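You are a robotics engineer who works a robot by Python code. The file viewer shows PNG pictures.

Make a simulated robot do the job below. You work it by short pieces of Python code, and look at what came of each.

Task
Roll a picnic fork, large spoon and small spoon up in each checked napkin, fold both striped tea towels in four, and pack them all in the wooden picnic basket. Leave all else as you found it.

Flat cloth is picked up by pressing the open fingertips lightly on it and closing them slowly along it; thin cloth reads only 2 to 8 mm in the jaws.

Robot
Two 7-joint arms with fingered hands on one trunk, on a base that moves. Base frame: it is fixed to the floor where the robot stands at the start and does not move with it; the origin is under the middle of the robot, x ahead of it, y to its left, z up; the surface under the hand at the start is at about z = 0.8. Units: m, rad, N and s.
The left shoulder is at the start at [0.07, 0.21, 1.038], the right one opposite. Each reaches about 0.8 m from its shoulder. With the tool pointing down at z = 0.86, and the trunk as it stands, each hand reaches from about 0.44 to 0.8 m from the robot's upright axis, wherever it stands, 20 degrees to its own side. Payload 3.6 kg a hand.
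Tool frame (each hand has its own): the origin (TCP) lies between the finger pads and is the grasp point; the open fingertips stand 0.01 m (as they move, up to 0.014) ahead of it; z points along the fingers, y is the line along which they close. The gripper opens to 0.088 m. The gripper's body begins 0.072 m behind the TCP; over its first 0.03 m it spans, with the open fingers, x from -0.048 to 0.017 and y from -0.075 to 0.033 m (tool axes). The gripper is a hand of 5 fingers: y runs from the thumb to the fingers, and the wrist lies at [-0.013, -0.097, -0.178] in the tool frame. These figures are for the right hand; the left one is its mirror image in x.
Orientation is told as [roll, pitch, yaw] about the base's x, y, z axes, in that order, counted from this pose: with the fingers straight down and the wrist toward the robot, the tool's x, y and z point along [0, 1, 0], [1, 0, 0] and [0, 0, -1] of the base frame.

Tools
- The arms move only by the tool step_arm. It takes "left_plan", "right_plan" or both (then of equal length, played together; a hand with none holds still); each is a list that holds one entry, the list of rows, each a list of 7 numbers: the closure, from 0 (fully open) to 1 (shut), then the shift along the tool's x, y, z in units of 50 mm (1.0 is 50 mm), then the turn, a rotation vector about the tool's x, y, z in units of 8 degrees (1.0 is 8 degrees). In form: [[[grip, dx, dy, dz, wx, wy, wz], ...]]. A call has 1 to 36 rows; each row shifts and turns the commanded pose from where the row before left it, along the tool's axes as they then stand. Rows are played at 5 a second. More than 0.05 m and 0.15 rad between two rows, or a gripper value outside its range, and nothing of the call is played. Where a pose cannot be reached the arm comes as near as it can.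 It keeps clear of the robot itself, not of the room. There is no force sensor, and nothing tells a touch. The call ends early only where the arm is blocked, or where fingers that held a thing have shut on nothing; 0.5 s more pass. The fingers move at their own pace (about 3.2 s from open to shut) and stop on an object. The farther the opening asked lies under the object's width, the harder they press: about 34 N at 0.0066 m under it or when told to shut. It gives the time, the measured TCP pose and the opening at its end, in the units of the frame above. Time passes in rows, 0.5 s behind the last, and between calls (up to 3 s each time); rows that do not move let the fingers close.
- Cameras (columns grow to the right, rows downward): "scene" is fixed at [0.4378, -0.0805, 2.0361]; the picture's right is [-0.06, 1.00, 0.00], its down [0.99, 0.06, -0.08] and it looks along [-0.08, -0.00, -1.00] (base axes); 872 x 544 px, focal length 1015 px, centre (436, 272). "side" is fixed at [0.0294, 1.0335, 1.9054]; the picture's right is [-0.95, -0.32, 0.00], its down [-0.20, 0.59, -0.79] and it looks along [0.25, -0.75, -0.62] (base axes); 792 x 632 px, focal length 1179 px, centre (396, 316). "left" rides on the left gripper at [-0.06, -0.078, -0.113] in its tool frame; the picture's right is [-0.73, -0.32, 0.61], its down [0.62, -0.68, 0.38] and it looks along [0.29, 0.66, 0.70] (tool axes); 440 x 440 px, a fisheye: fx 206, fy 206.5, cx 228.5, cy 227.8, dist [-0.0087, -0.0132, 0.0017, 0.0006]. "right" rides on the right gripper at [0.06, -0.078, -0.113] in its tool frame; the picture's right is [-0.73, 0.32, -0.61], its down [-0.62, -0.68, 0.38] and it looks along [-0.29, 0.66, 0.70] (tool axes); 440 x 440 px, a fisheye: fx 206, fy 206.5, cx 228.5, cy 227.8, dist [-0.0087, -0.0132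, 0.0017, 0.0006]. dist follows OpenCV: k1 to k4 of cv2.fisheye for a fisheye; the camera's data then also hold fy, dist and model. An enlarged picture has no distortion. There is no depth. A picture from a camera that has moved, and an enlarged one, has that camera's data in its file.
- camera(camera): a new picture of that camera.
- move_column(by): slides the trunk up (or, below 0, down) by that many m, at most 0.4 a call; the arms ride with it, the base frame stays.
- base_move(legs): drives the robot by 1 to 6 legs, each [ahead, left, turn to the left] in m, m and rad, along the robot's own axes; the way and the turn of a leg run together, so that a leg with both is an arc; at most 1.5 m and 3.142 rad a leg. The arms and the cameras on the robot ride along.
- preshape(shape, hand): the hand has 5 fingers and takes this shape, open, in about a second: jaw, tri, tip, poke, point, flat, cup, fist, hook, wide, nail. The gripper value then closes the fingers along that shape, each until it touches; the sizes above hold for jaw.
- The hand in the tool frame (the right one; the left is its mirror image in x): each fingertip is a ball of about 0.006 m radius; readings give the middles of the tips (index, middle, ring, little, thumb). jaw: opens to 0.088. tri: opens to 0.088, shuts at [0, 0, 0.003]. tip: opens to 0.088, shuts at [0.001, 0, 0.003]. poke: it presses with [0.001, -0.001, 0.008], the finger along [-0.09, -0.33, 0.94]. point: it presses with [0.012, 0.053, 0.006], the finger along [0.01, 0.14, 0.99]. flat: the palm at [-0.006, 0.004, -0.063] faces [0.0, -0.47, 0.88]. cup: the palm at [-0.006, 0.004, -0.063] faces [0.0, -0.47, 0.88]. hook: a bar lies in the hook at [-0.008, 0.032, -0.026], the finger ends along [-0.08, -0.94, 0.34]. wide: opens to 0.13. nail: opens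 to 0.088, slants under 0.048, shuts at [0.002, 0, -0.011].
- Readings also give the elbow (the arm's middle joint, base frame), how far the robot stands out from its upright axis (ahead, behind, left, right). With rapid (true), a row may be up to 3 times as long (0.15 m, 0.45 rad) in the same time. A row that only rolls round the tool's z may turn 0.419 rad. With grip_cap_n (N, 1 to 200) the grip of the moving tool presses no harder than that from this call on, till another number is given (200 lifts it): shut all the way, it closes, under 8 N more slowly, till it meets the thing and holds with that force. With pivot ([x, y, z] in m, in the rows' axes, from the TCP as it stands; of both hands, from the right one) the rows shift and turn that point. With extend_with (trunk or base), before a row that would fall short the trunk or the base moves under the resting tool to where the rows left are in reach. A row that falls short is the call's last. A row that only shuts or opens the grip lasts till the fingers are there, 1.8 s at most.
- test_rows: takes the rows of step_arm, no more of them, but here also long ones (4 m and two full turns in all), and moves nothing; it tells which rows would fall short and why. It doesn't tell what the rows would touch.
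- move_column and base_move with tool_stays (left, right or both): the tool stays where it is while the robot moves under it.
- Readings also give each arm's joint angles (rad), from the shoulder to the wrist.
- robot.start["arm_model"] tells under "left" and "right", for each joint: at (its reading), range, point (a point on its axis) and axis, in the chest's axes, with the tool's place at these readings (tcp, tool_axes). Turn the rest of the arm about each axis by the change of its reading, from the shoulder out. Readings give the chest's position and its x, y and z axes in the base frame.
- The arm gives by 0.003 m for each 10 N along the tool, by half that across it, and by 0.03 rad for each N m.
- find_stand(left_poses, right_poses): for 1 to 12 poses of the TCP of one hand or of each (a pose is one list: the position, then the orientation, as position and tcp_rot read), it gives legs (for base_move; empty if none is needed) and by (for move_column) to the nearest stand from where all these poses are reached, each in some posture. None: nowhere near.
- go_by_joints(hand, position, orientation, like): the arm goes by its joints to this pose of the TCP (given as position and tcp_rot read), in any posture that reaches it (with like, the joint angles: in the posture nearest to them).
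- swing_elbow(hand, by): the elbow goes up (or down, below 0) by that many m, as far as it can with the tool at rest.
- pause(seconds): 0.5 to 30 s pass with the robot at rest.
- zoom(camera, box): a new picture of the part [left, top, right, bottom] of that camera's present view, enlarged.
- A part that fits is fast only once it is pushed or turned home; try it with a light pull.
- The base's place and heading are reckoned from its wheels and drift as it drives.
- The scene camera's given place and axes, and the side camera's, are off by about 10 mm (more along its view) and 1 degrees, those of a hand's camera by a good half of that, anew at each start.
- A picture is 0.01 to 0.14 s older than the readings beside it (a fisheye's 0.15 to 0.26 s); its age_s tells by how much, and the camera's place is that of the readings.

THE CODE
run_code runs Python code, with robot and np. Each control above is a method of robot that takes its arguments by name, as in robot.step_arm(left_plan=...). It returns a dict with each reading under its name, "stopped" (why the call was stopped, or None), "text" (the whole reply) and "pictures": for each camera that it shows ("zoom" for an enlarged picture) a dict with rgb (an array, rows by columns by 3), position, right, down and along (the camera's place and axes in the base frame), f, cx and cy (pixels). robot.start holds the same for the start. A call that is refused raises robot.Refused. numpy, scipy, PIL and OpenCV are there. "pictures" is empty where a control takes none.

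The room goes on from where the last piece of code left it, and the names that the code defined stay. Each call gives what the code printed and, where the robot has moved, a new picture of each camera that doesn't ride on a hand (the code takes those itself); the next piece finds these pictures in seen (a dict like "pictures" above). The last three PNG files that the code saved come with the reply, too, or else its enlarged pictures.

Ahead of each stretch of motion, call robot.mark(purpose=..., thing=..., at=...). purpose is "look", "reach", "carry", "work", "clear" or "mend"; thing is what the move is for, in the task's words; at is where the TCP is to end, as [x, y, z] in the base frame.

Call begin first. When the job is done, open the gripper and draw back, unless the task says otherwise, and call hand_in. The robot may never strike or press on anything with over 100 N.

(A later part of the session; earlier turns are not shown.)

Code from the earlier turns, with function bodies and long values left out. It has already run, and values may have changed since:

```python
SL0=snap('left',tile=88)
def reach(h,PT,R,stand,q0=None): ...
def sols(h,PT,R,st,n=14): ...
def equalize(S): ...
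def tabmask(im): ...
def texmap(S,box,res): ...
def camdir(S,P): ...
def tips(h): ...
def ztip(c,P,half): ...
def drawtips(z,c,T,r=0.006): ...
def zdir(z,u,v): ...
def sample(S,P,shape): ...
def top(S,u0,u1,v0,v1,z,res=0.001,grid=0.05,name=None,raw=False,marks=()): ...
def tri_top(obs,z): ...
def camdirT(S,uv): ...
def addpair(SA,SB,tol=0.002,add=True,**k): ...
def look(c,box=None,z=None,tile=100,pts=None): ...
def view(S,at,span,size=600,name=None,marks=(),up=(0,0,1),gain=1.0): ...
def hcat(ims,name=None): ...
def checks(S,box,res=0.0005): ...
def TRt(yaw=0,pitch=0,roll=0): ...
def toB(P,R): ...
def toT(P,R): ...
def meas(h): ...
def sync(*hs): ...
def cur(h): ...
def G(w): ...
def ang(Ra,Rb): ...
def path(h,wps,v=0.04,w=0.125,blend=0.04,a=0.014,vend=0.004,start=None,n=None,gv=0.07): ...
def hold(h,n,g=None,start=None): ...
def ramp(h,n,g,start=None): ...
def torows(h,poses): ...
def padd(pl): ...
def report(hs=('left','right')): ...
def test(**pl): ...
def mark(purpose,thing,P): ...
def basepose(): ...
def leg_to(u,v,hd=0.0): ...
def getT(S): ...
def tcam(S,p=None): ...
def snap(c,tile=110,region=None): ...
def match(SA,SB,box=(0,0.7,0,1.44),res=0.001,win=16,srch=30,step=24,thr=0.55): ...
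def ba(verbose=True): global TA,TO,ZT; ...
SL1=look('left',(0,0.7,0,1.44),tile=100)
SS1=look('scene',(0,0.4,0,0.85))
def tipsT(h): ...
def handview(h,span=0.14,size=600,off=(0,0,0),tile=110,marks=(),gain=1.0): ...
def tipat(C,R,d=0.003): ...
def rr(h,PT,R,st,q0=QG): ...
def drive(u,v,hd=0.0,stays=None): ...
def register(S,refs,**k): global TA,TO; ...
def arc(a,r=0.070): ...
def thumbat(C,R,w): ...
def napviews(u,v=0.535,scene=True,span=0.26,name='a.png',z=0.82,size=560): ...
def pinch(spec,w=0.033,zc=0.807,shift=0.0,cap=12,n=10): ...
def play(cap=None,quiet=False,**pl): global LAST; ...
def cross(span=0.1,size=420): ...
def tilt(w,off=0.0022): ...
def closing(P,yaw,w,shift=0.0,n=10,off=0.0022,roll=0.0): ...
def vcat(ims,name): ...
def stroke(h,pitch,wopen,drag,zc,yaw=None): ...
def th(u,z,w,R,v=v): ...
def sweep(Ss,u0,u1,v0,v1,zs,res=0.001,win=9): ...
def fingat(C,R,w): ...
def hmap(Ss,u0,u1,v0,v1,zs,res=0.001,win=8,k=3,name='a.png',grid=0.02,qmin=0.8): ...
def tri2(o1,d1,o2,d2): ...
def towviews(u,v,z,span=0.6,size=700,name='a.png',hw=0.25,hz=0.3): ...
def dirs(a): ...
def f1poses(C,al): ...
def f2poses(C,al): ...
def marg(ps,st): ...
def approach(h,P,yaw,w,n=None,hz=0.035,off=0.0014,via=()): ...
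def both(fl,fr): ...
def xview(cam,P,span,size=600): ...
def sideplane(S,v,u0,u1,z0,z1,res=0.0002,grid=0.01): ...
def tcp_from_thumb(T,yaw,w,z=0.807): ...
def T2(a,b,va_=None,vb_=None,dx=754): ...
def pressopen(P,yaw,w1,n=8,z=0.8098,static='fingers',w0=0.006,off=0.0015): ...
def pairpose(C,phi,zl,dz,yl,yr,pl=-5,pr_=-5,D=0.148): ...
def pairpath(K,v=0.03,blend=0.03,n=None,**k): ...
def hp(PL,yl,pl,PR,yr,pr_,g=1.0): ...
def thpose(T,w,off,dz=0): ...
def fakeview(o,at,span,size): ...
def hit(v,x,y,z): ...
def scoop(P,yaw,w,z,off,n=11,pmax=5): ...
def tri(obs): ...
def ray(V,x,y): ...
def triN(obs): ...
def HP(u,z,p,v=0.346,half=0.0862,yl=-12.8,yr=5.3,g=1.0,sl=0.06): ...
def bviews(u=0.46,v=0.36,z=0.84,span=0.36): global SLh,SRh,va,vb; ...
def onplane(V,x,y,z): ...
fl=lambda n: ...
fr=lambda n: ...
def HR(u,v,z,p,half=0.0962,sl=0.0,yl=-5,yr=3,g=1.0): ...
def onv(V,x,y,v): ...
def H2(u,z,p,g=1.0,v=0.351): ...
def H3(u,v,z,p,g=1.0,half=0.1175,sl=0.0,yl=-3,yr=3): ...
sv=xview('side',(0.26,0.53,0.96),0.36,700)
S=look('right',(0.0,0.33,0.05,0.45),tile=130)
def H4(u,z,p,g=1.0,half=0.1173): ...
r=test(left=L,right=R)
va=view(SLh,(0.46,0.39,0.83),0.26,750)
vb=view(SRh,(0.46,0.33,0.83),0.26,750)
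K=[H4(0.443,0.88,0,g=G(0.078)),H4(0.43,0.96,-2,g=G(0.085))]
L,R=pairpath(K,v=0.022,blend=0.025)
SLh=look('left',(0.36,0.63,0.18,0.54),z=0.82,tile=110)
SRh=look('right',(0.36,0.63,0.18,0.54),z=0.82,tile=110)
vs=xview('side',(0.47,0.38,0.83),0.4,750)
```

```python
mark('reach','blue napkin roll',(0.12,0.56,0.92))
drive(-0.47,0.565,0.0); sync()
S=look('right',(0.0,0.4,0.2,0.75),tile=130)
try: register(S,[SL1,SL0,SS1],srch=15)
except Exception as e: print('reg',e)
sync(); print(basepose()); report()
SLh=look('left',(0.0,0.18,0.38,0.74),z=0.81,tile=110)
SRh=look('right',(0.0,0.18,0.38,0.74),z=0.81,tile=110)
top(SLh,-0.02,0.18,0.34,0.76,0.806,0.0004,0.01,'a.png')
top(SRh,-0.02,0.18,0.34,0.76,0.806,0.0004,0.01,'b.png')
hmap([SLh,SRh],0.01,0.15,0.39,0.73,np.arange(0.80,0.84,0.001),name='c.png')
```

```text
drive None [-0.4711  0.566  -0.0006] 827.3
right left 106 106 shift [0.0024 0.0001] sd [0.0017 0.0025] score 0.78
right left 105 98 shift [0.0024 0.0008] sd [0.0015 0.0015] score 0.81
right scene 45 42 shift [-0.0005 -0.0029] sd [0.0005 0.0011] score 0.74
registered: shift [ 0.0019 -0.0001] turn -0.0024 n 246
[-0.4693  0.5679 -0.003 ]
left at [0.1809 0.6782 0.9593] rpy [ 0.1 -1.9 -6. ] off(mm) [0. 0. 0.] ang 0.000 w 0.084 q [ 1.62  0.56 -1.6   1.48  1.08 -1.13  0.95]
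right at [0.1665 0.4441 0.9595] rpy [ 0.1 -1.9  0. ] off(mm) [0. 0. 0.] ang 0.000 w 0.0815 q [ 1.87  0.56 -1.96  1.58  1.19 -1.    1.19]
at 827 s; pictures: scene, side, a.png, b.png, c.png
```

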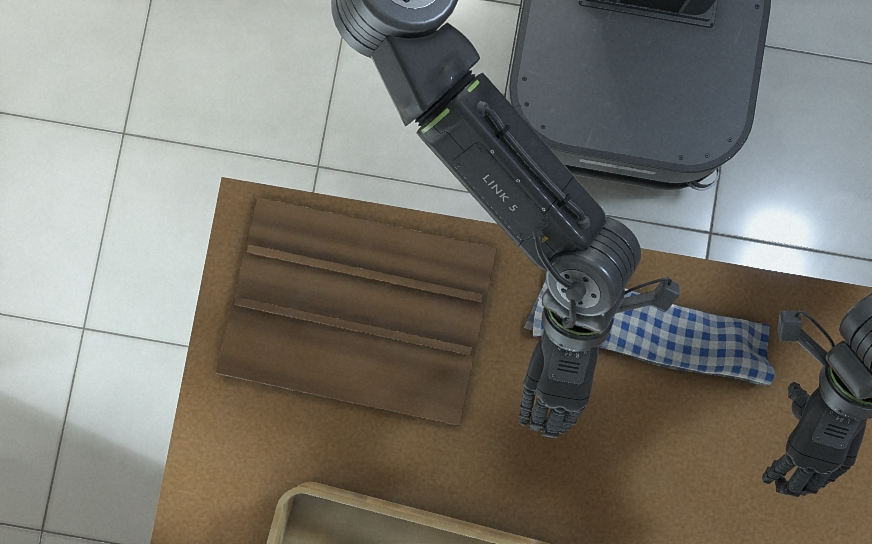

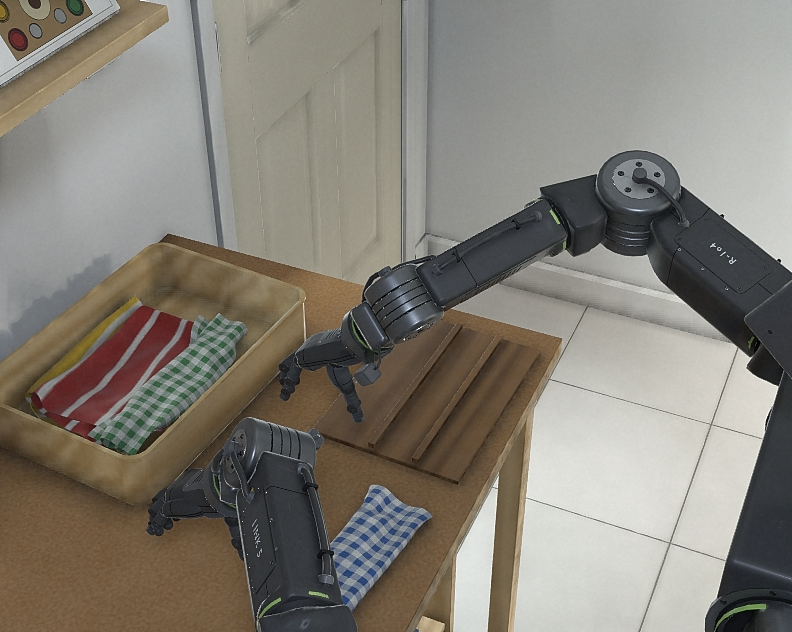

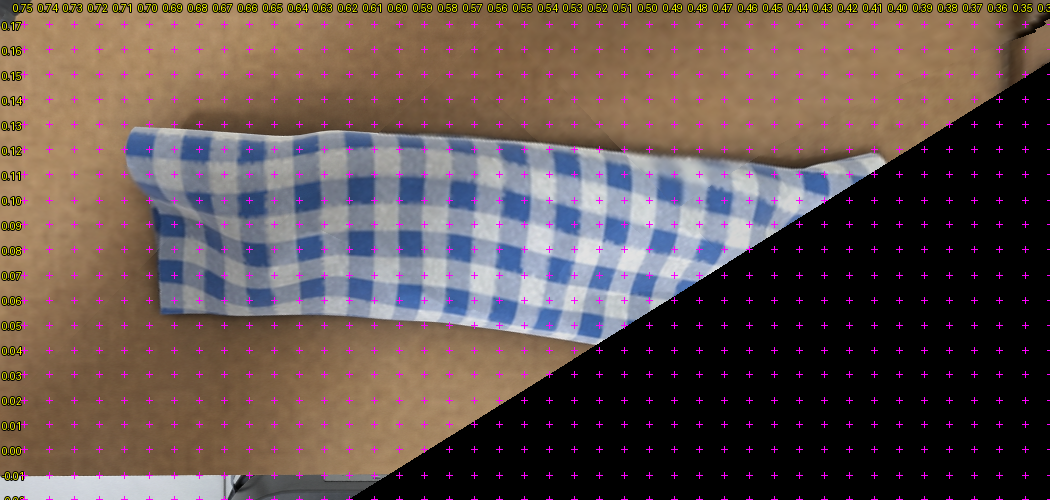

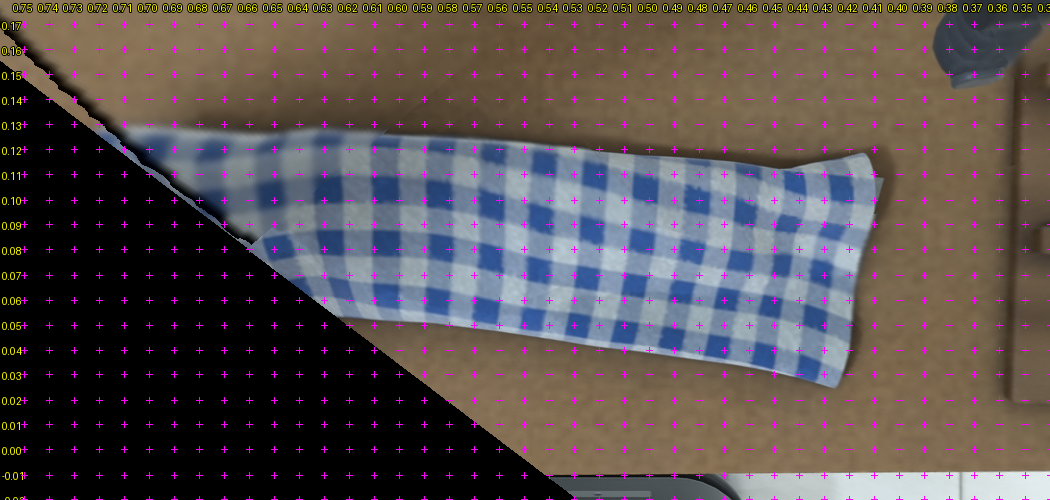

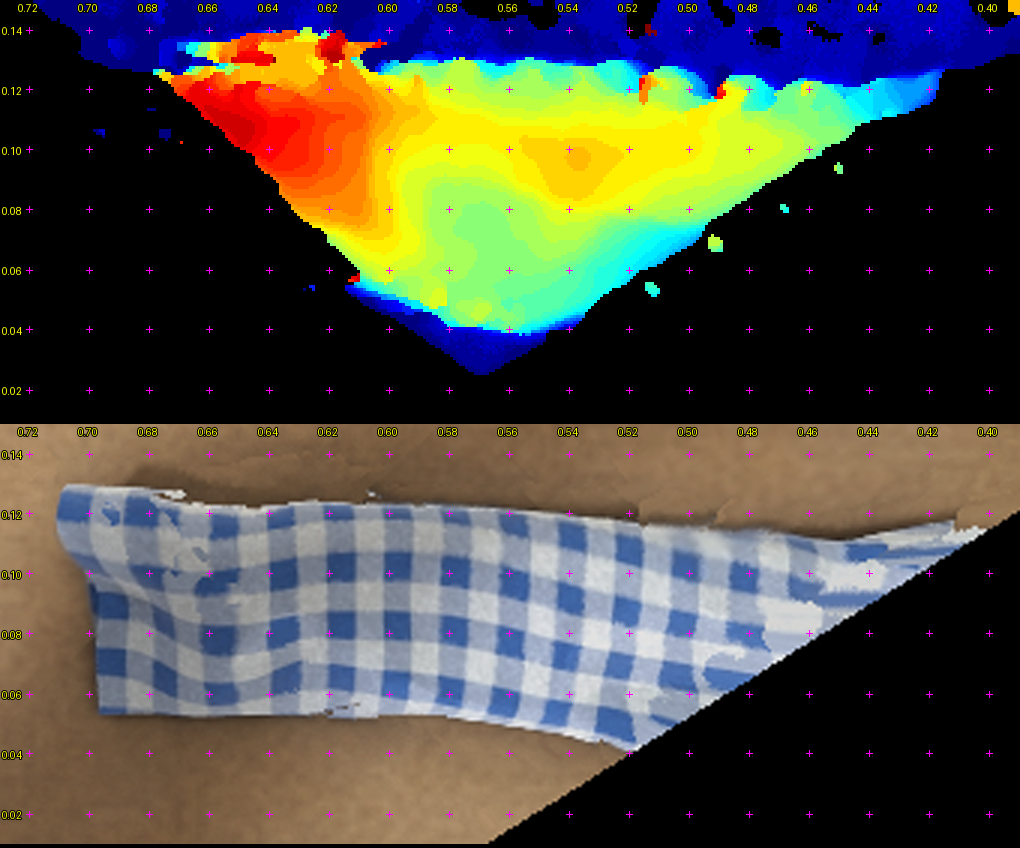

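```python
w=0.088; z=0.8108; off=0.001
PL=np.array([0.091,0.679,z]); PR=np.array([0.0715,0.440,z])
mark('reach','blue napkin roll',PL)
L,R=both(lambda n: approach('left',PL,-5,w,n=n,off=off,hz=0.055),lambda n: approach('right',PR,-3,w,n=n,off=off,hz=0.055))
r=test(left=L,right=R); print(len(L),r['text'][:40])
if 'every row' in r['text']:
    play(left=L,right=R,quiet=True)
    play(left=closing(PL,-5,w,n=16,off=off),right=closing(PR,-3,w,n=16,off=off),cap=12)
    mark('carry','blue napkin roll',(0.085,0.56,0.856))
    pl=cur('left')[0]; pr=cur('right')[0]
    K=[hp(pl+[0,0,0.015],-5,-2,pr+[0,0,0.015],-3,-2),hp(pl+[0.002,-0.001,0.045],-5,-2,pr+[0.004,0.001,0.045],-3,-2)]
    L,R=pairpath(K,v=0.009,blend=0.01)
    play(left=L,right=R)
a=handview('left',0.18,600)[0]; b=handview('right',0.18,600)[0]
hcat([a,b],'a.png')
hcat([xview('side',(0.085,0.56,0.83),0.36,700),xview('scene',(0.085,0.56,0.83),0.36,700)],'b.png')
```

```text
test n=10: every row is in reach
left fingertips at the last pose, as now bent (base frame): [[0.442, 0.302, 0.808], [0.444, 0.316, 0.808], [0.448, 0.329, 0.81], [0.446, 0.343, 0.826], [0.347, 0.325, 0.808]]
right fingertips at the last pose, as now bent (base frame): [[0.4, 0.077, 0.809], [0.398, 0.064, 0.809], [0.396, 0.05, 0.812], [0.393, 0.037, 0.828], [0.305, 0.087, 0.808]]
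10 every row is in reach
left fingertips at
left at [0.0906 0.6792 0.8114] rpy [-0.2 -3.1 -4.9] off(mm) [-0.4  0.2  0.6] ang 0.005 w 0.0115 q [ 1.35  0.68 -1.73  1.82  0.62 -1.08  1.36]
right at [0.0715 0.4404 0.8122] rpy [ 0.2 -2.9 -3.2] off(mm) [0.  0.4 1.4] ang 0.004 w 0.0109 q [ 1.62  0.65 -2.08  1.92  0.64 -1.07  1.72]
left at [0.0927 0.6782 0.8556] rpy [ 0.1 -2.2 -5. ] off(mm) [-0.3  0.2 -0.2] ang 0.004 w 0.0073 q [ 1.44  0.7  -1.7   1.86  0.74 -1.14  1.31]
right at [0.0752 0.4409 0.8557] rpy [ 0.1 -2.3 -3.2] off(mm) [-0.3 -0.1 -0.1] ang 0.006 w 0.0098 q [ 1.73  0.67 -2.06  1.95  0.78 -1.09  1.65]
at 839 s; pictures: scene, side, a.png, b.png
```

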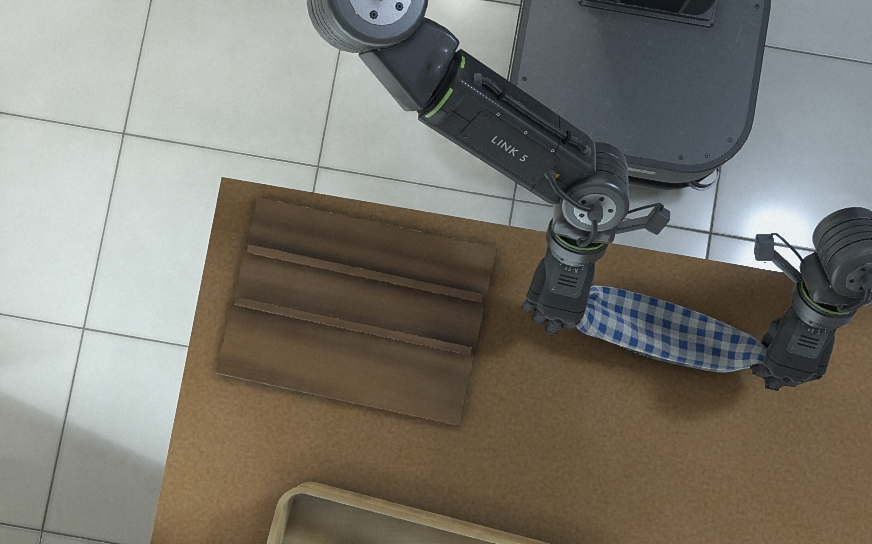

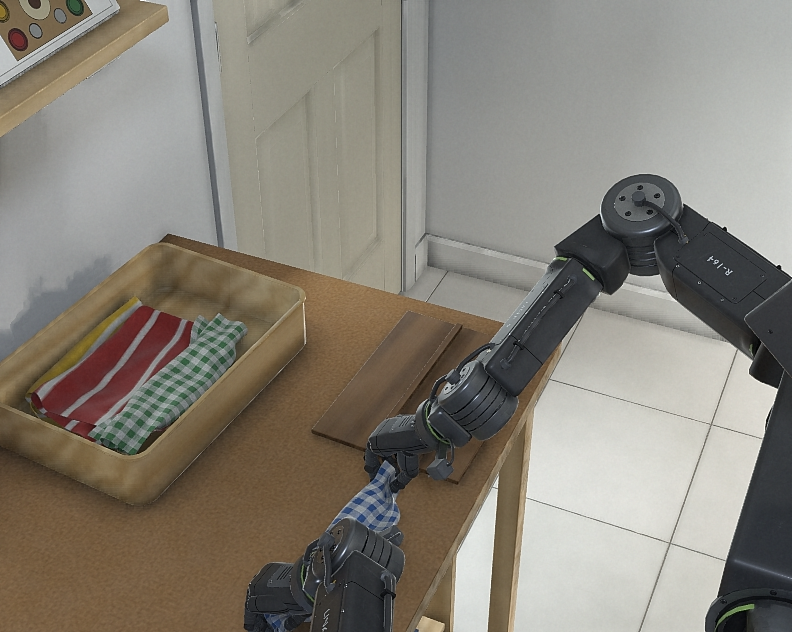

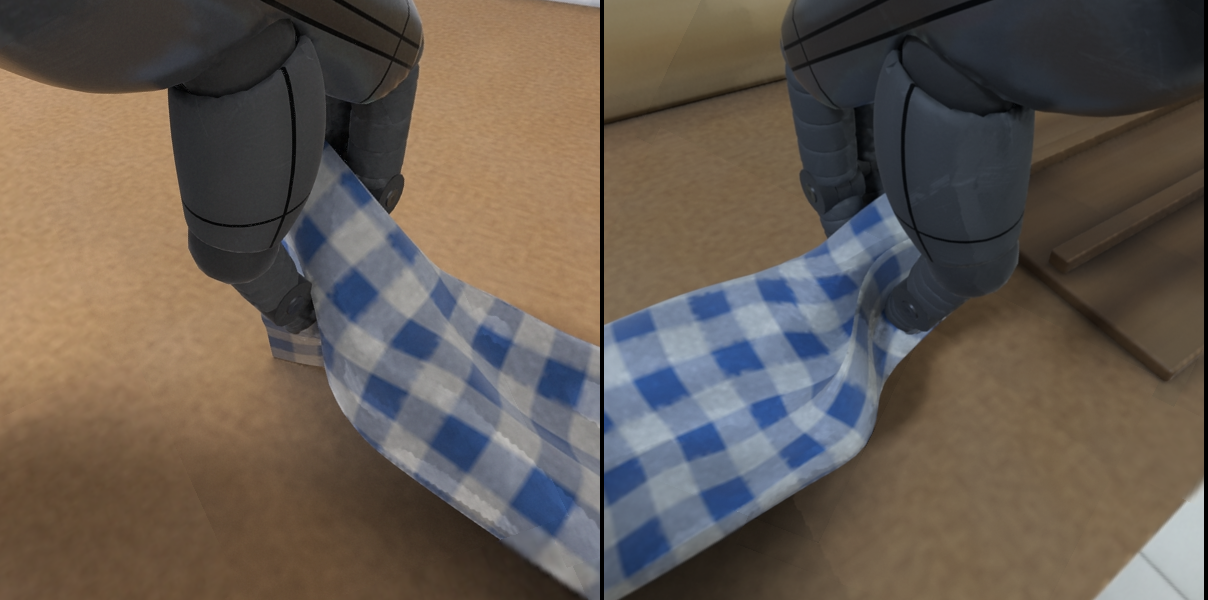

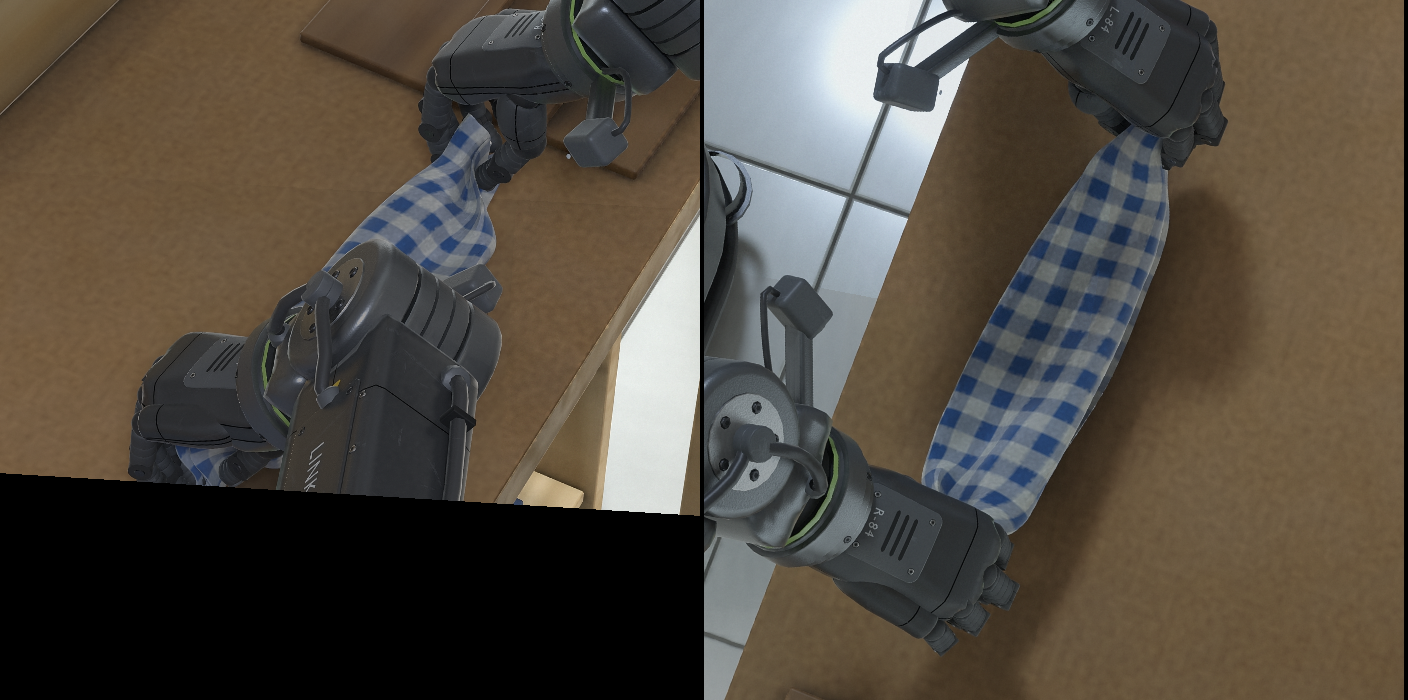

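```python
mark('carry','blue napkin roll',(0.21,0.56,1.0))
K=[H3(0.105,0.5595,0.92,-2,half=0.1187,sl=0.07,yl=-5,yr=-3),H3(0.21,0.5595,1.0,-4,half=0.1187,sl=0.06,yl=-5,yr=-2)]
L,R=pairpath(K,v=0.018,blend=0.03)
r=test(left=L,right=R); print(len(L),r['text'][:40])
if 'every row' in r['text']: play(left=L,right=R)
SLh=look('left',(0.15,0.27,0.40,0.72),z=0.96,tile=130)
SRh=look('right',(0.15,0.27,0.40,0.72),z=0.96,tile=130)
va=view(SLh,(0.21,0.59,0.96),0.28,750); vb=view(SRh,(0.21,0.53,0.96),0.28,750); hcat([va,vb],'a.png')
sv=xview('side',(0.21,0.56,0.96),0.36,700)
hcat([sv,xview('scene',(0.21,0.56,0.96),0.36,700)],'b.png')
```

```text
test n=15: every row is in reach
left fingertips at the last pose, as now bent (base frame): [[0.529, 0.295, 0.998], [0.532, 0.309, 0.998], [0.53, 0.324, 1.0], [0.532, 0.337, 1.011], [0.517, 0.301, 1.0]]
right fingertips at the last pose, as now bent (base frame): [[0.494, 0.071, 0.998], [0.493, 0.057, 0.998], [0.486, 0.044, 1.001], [0.485, 0.031, 1.011], [0.48, 0.069, 1.0]]
15 every row is in reach
left fingertips at
left at [0.2165 0.6781 1.0005] rpy [-0.1 -4.  -5.2] off(mm) [-0.7 -0.1  0.5] ang 0.003 w 0.0073 q [ 1.66  0.48 -1.54  1.3   1.12 -1.13  0.83]
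right at [0.2026 0.4409 1.0003] rpy [ 0.2 -4.1 -2.1] off(mm) [-0.2  0.1  0.3] ang 0.004 w 0.0098 q [ 1.89  0.5  -1.91  1.4   1.25 -1.02  1.09]
at 843 s; pictures: scene, side, a.png, b.png
```

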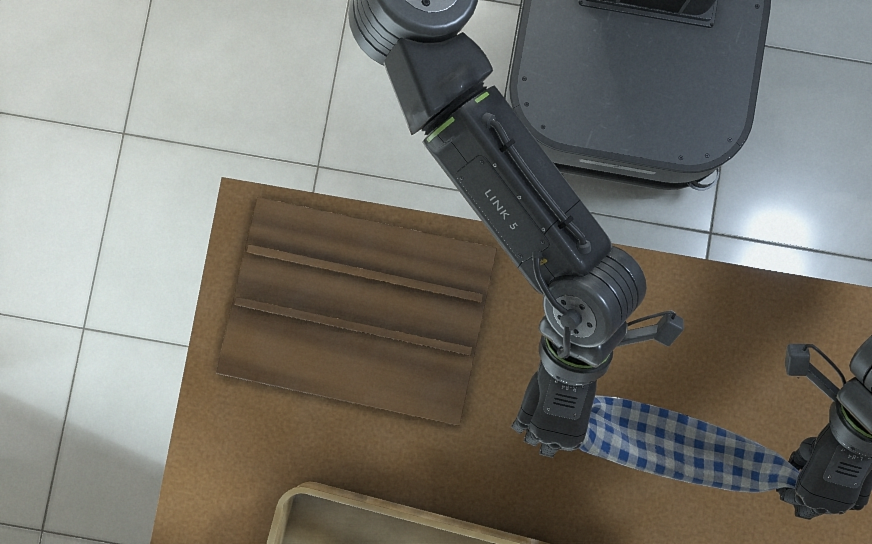

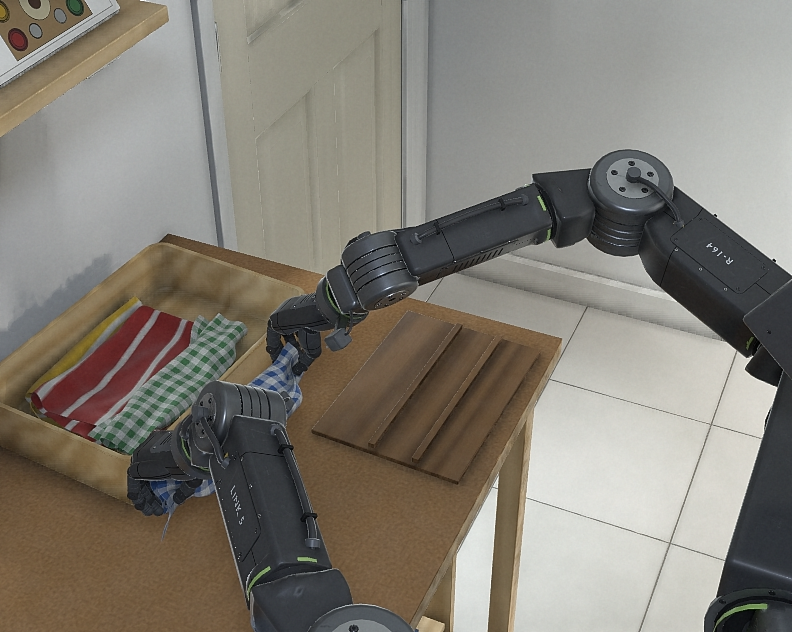

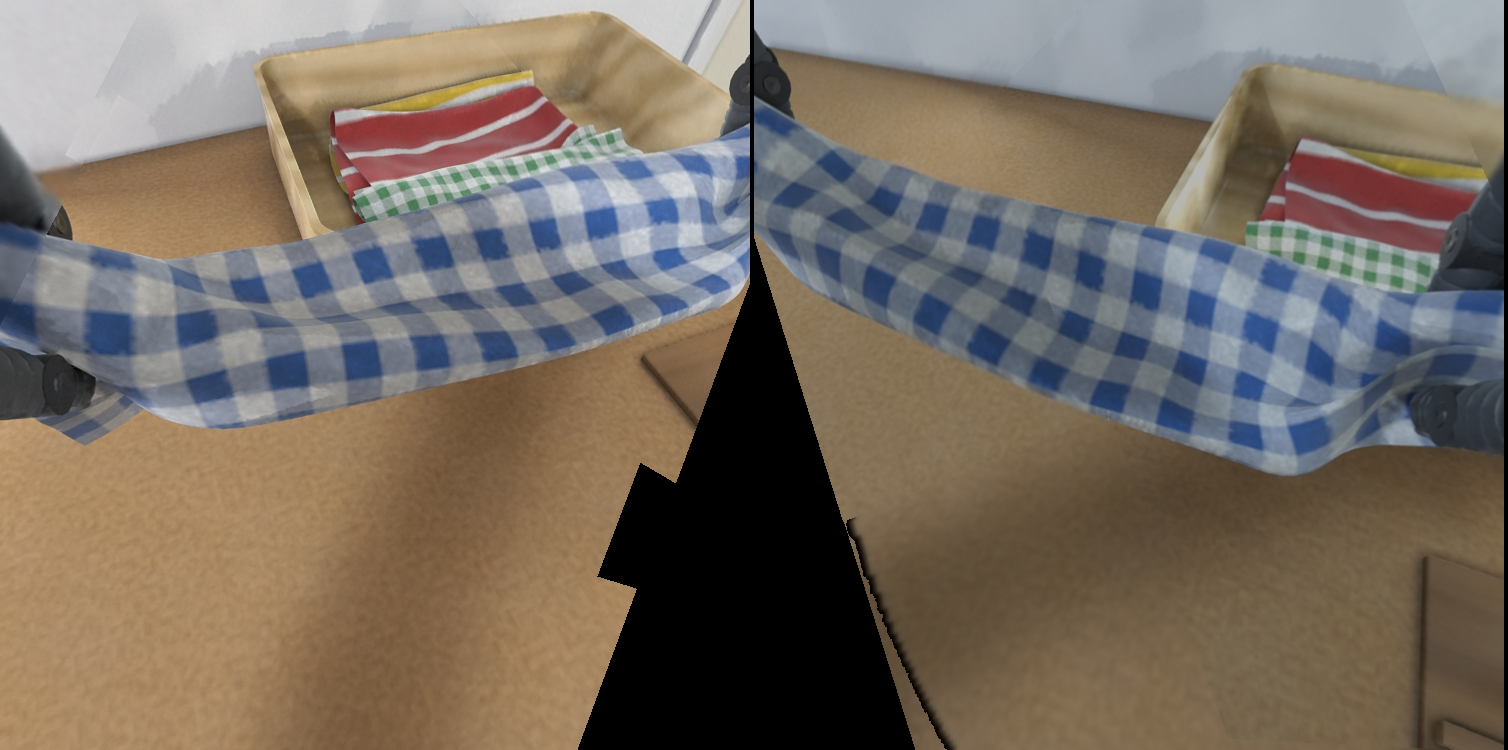

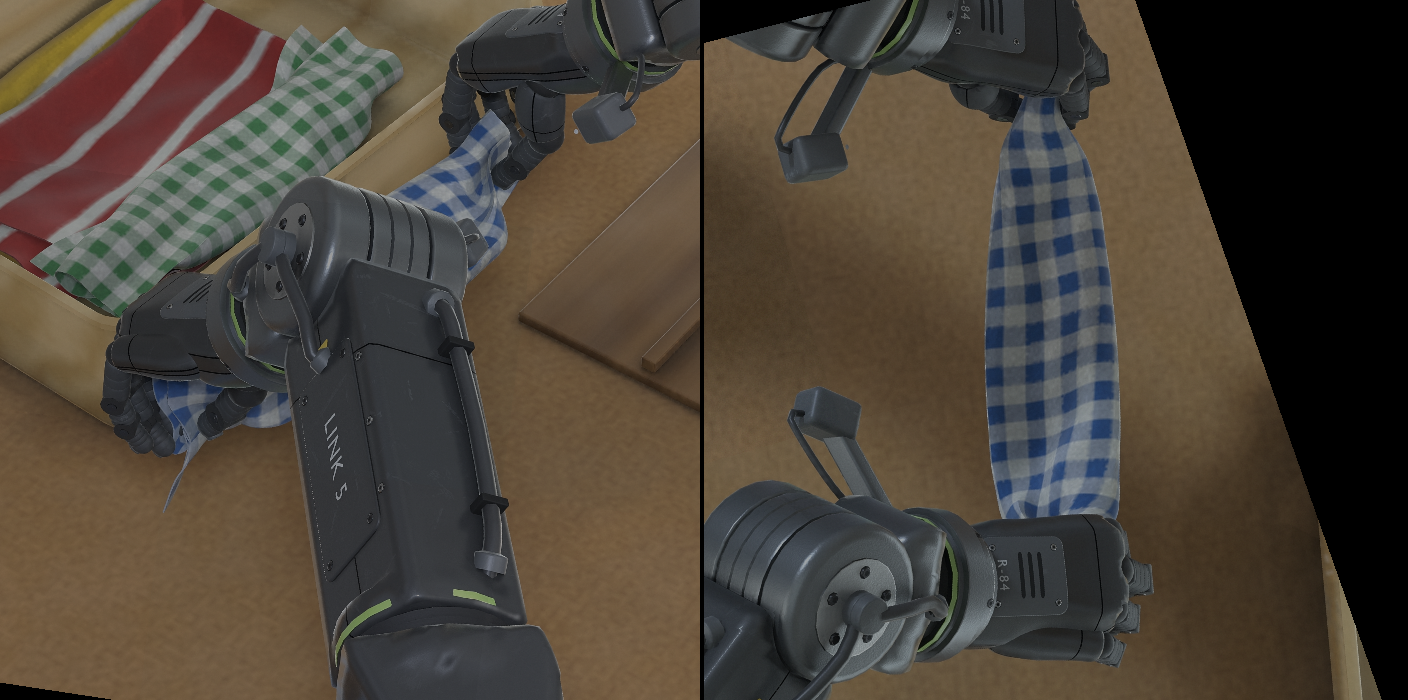

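```python
print('tail left corner',triN([(va,(85,443)),(sv,(164,512))]))
mark('carry','blue napkin roll',(0.47,0.358,1.0))
drive(-0.21,0.368,0.0); sync()
S=look('right',(0.0,0.33,0.05,0.45),tile=130)
try: register(S,[SL1,SL0,SS1],srch=15)
except Exception as e: print('reg',e)
sync(); print(basepose()); report()
def H5(u,z,p,g=1.0): return H3(u,0.358,z,p,g=g,half=0.1186,sl=0.055,yl=-5,yr=-2)
mark('carry','blue napkin roll',(0.527,0.358,0.843))
K=[H5(0.55,0.95,-10),H5(0.572,0.908,-13),H5(0.55,0.875,-8),H5(0.530,0.853,-4),H5(0.527,0.843,-3)]
L,R=pairpath(K,v=0.014,blend=0.012)
r=test(left=L,right=R); print(len(L),r['text'][:40])
if 'every row' in r['text']: play(left=L,right=R)
SLh=look('left',(0.47,0.6,0.2,0.52),z=0.83,tile=130)
SRh=look('right',(0.47,0.6,0.2,0.52),z=0.83,tile=130)
va=view(SLh,(0.53,0.39,0.835),0.26,750); vb=view(SRh,(0.53,0.33,0.835),0.26,750); hcat([va,vb],'a.png')
vs=xview('side',(0.5,0.38,0.84),0.36,750); hcat([vs],'b.png')
```

```text
tail left corner (array([0.2267, 0.6962, 0.9498]), [0.0018, 0.0018])
drive None [-0.2108  0.3717  0.008 ] 849.9
right left 47 47 shift [-0.0029 -0.0022] sd [0.0003 0.0003] score 0.78
right left 8 8 shift [-0.0036 -0.0015] sd [0.0001 0.0002] score 0.77
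right scene 40 40 shift [-0.0035 -0.0021] sd [0.0001 0.0002] score 0.77
registered: shift [-0.0032 -0.0021] turn -0.0009 n 95
[-0.2138  0.3701  0.0071]
left at [0.4739 0.4778 0.9992] rpy [-0.1 -4.  -5. ] off(mm) [0. 0. 0.] ang 0.000 w 0.0073 q [ 1.66  0.48 -1.54  1.3   1.12 -1.13  0.83]
right at [0.4602 0.2406 0.9995] rpy [ 0.2 -4.1 -1.9] off(mm) [0. 0. 0.] ang 0.000 w 0.0098 q [ 1.89  0.5  -1.91  1.4   1.25 -1.02  1.09]
test n=20: every row is in reach
left fingertips at the last pose, as now bent (base frame): [[0.827, 0.065, 0.841], [0.831, 0.079, 0.841], [0.827, 0.094, 0.843], [0.83, 0.107, 0.854], [0.815, 0.071, 0.844]]
right fingertips at the last pose, as now bent (base frame): [[0.794, -0.159, 0.841], [0.792, -0.172, 0.841], [0.785, -0.186, 0.844], [0.785, -0.199, 0.854], [0.779, -0.161, 0.844]]
20 every row is in reach
left fingertips at
left at [0.5339 0.4763 0.8438] rpy [-0.1 -3.  -5.1] off(mm) [ 0.4 -0.3  0.8] ang 0.003 w 0.0073 q [ 1.39  0.2  -1.57  0.7   1.11 -0.79  0.59]
right at [0.5207 0.2394 0.8434] rpy [-0.1 -3.  -2.1] off(mm) [0.2 0.  0.4] ang 0.002 w 0.0098 q [ 1.54  0.28 -1.93  0.89  1.2  -0.75  0.95]
at 857 s; pictures: scene, side, a.png, b.png
```

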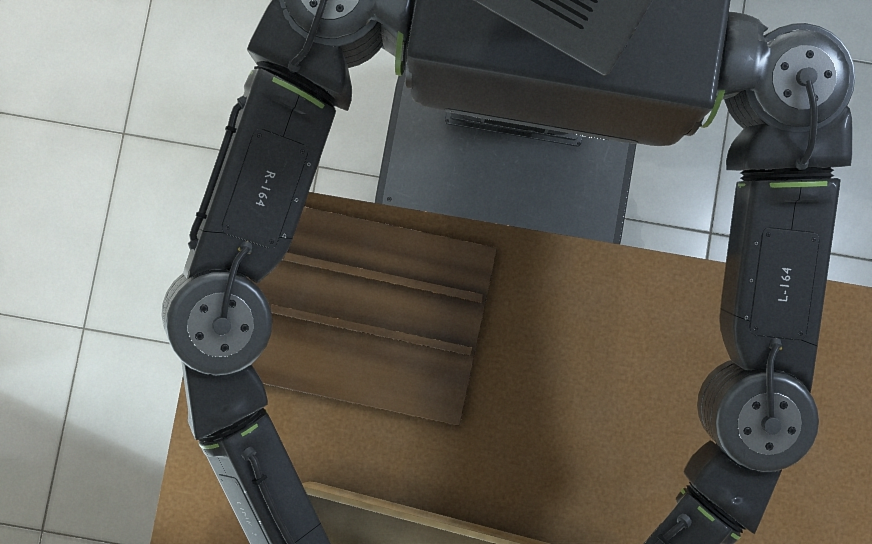

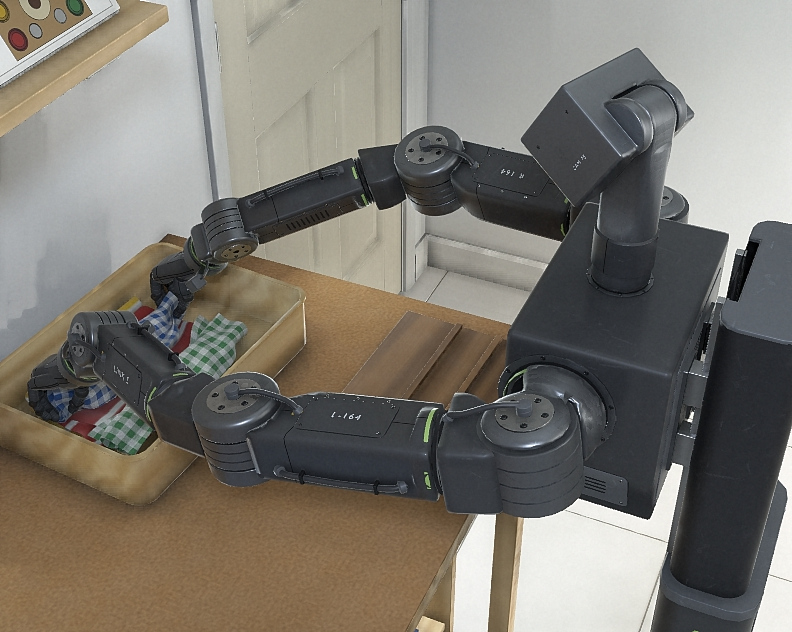

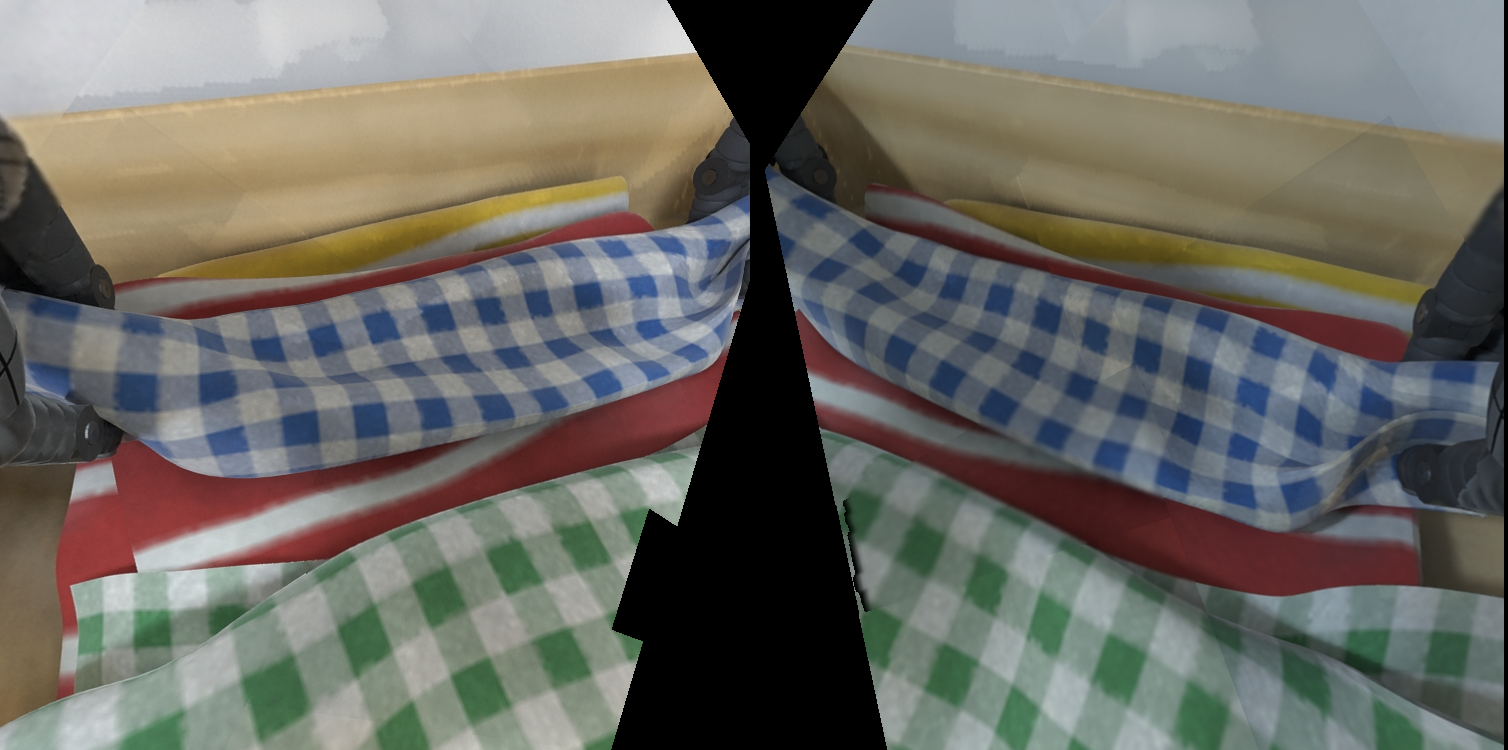

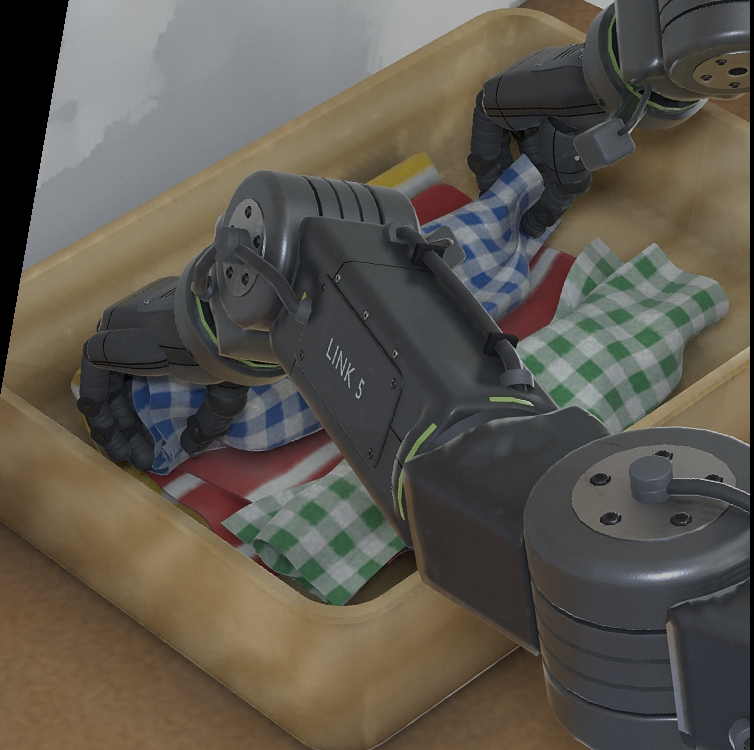

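```python
report()
mark('clear','blue napkin roll',(0.43,0.358,0.98))
K=[H5(0.526,0.843,-3,g=G(0.03)),H5(0.522,0.850,-2,g=G(0.066))]
L,R=pairpath(K,v=0.003,blend=0.002,n=12)
r=test(left=L,right=R); print(len(L),r['text'][:40])
play(left=L,right=R)
K=[H5(0.521,0.89,-2,g=G(0.072)),H5(0.50,0.94,-2,g=G(0.08)),H5(0.43,0.98,-2,g=G(0.088))]
L,R=pairpath(K,v=0.02,blend=0.025)
play(left=L,right=R)
SLh=look('left',(0.36,0.63,0.18,0.54),z=0.83,tile=110)
SRh=look('right',(0.36,0.63,0.18,0.54),z=0.83,tile=110)
top(SLh,0.33,0.66,0.15,0.57,0.83,0.0005,0.02,'a.png')
top(SRh,0.33,0.66,0.15,0.57,0.83,0.0005,0.02,'b.png')
vs=xview('side',(0.49,0.38,0.83),0.4,750); hcat([vs],'c.png')
```

```text
left at [0.5339 0.4763 0.8438] rpy [-0.1 -3.  -5.1] off(mm) [ 0.4 -0.3  0.8] ang 0.003 w 0.0073 q [ 1.39  0.2  -1.57  0.7   1.11 -0.79  0.59]
right at [0.5207 0.2394 0.8434] rpy [-0.1 -3.  -2.1] off(mm) [0.2 0.  0.4] ang 0.002 w 0.0098 q [ 1.54  0.28 -1.93  0.89  1.2  -0.75  0.95]
test n=12: every row is in reach
left fingertips at the last pose, as now bent (base frame): [[0.822, 0.066, 0.848], [0.826, 0.08, 0.848], [0.822, 0.095, 0.85], [0.825, 0.108, 0.861], [0.81, 0.072, 0.851]]
right fingertips at the last pose, as now bent (base frame): [[0.789, -0.158, 0.848], [0.787, -0.172, 0.848], [0.78, -0.185, 0.851], [0.78, -0.198, 0.861], [0.774, -0.16, 0.851]]
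12 every row is in reach
left fingertips at
left at [0.5286 0.4768 0.8503] rpy [-0.3 -1.9 -5.1] off(mm) [0.1 0.2 0.3] ang 0.006 w 0.0647 q [ 1.4   0.22 -1.56  0.74  1.12 -0.83  0.6 ]
right at [0.5153 0.2402 0.8504] rpy [-0.2 -2.4 -2. ] off(mm) [-0.2  0.8  0.4] ang 0.008 w 0.0655 q [ 1.56  0.3  -1.92  0.94  1.2  -0.78  0.96]
left at [0.4355 0.4774 0.98  ] rpy [-0.3 -2.  -5.1] off(mm) [-1.   0.8  0. ] ang 0.005 w 0.0868 q [ 1.62  0.55 -1.54  1.48  1.08 -1.18  0.93]
right at [0.4223 0.24   0.9797] rpy [ 0.2 -2.  -2.1] off(mm) [-1.1  0.6 -0.3] ang 0.003 w 0.0865 q [ 1.88  0.58 -1.91  1.58  1.19 -1.07  1.19]
at 863 s; pictures: scene, side, a.png, b.png, c.png
```

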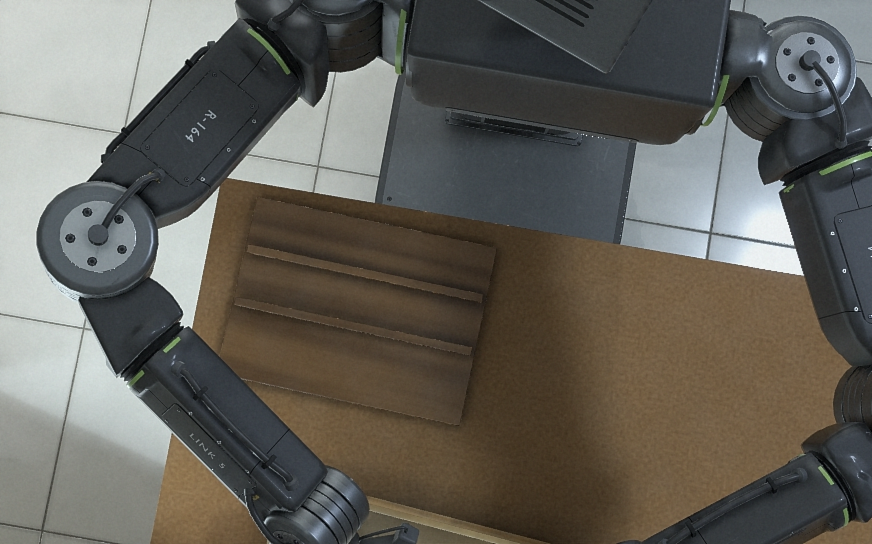

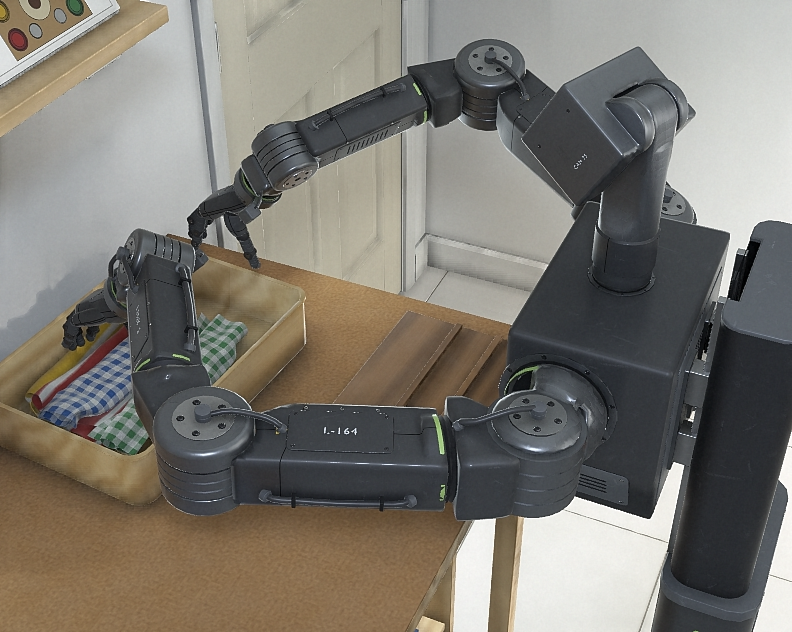

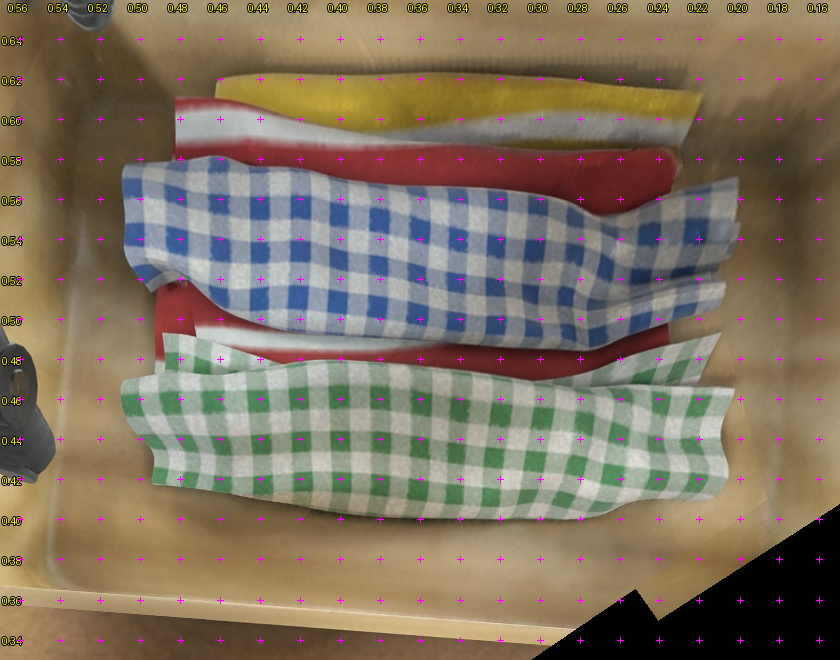

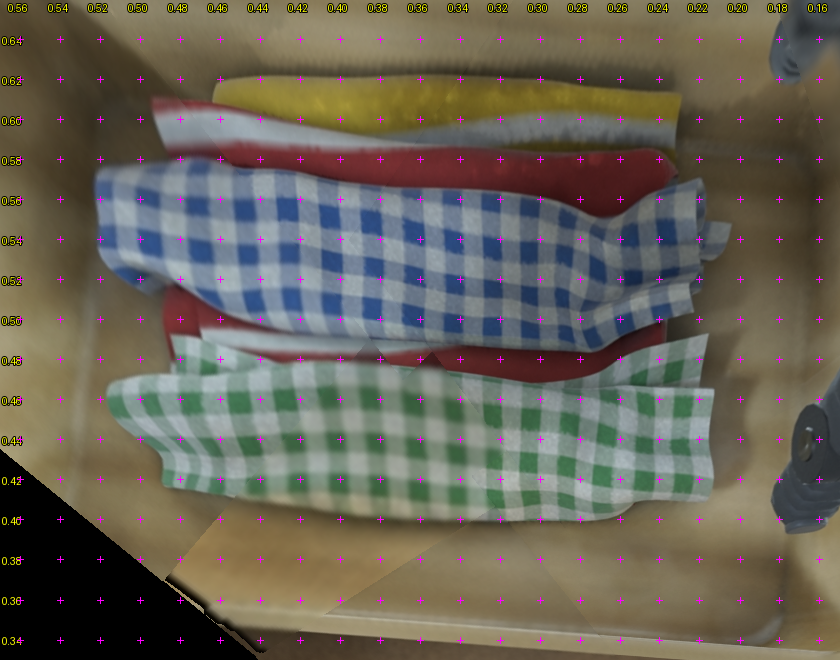

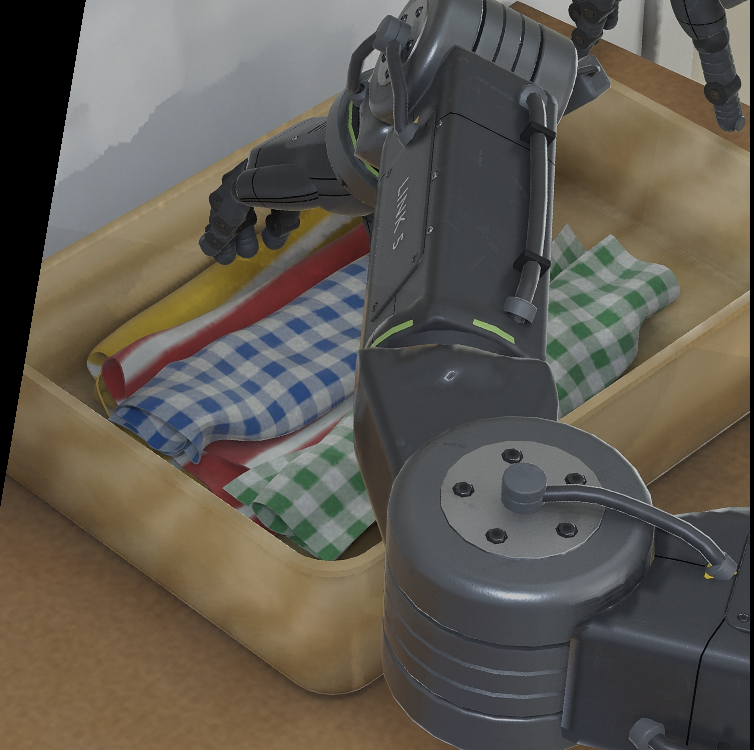

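```python
Z=hmap([SLh,SRh],0.39,0.63,0.2,0.52,np.arange(0.80,0.90,0.001),name='c.png')
mark('clear','wooden picnic basket',(0.14,0.36,0.98))
drive(-0.50,0.37,0.0); sync(); report()
vs=xview('side',(0.49,0.36,0.84),0.48,900); hcat([vs],'a.png')
S=look('left',(0.0,0.68,0.0,1.4),z=0.81,tile=200)
top(S,-0.05,0.70,-0.02,1.43,0.803,0.0012,0.1,'b.png')
```

```text
drive None [-0.4994  0.3705 -0.0039] 865.9
left at [0.1489 0.4746 0.9797] rpy [-0.3 -1.9 -5.5] off(mm) [0. 0. 0.] ang 0.000 w 0.0868 q [ 1.62  0.55 -1.54  1.48  1.08 -1.19  0.93]
right at [0.134  0.2377 0.9797] rpy [ 0.2 -1.9 -2.4] off(mm) [0. 0. 0.] ang 0.000 w 0.0865 q [ 1.88  0.58 -1.91  1.58  1.2  -1.08  1.19]
at 866 s; pictures: scene, side, c.png, a.png, b.png
```

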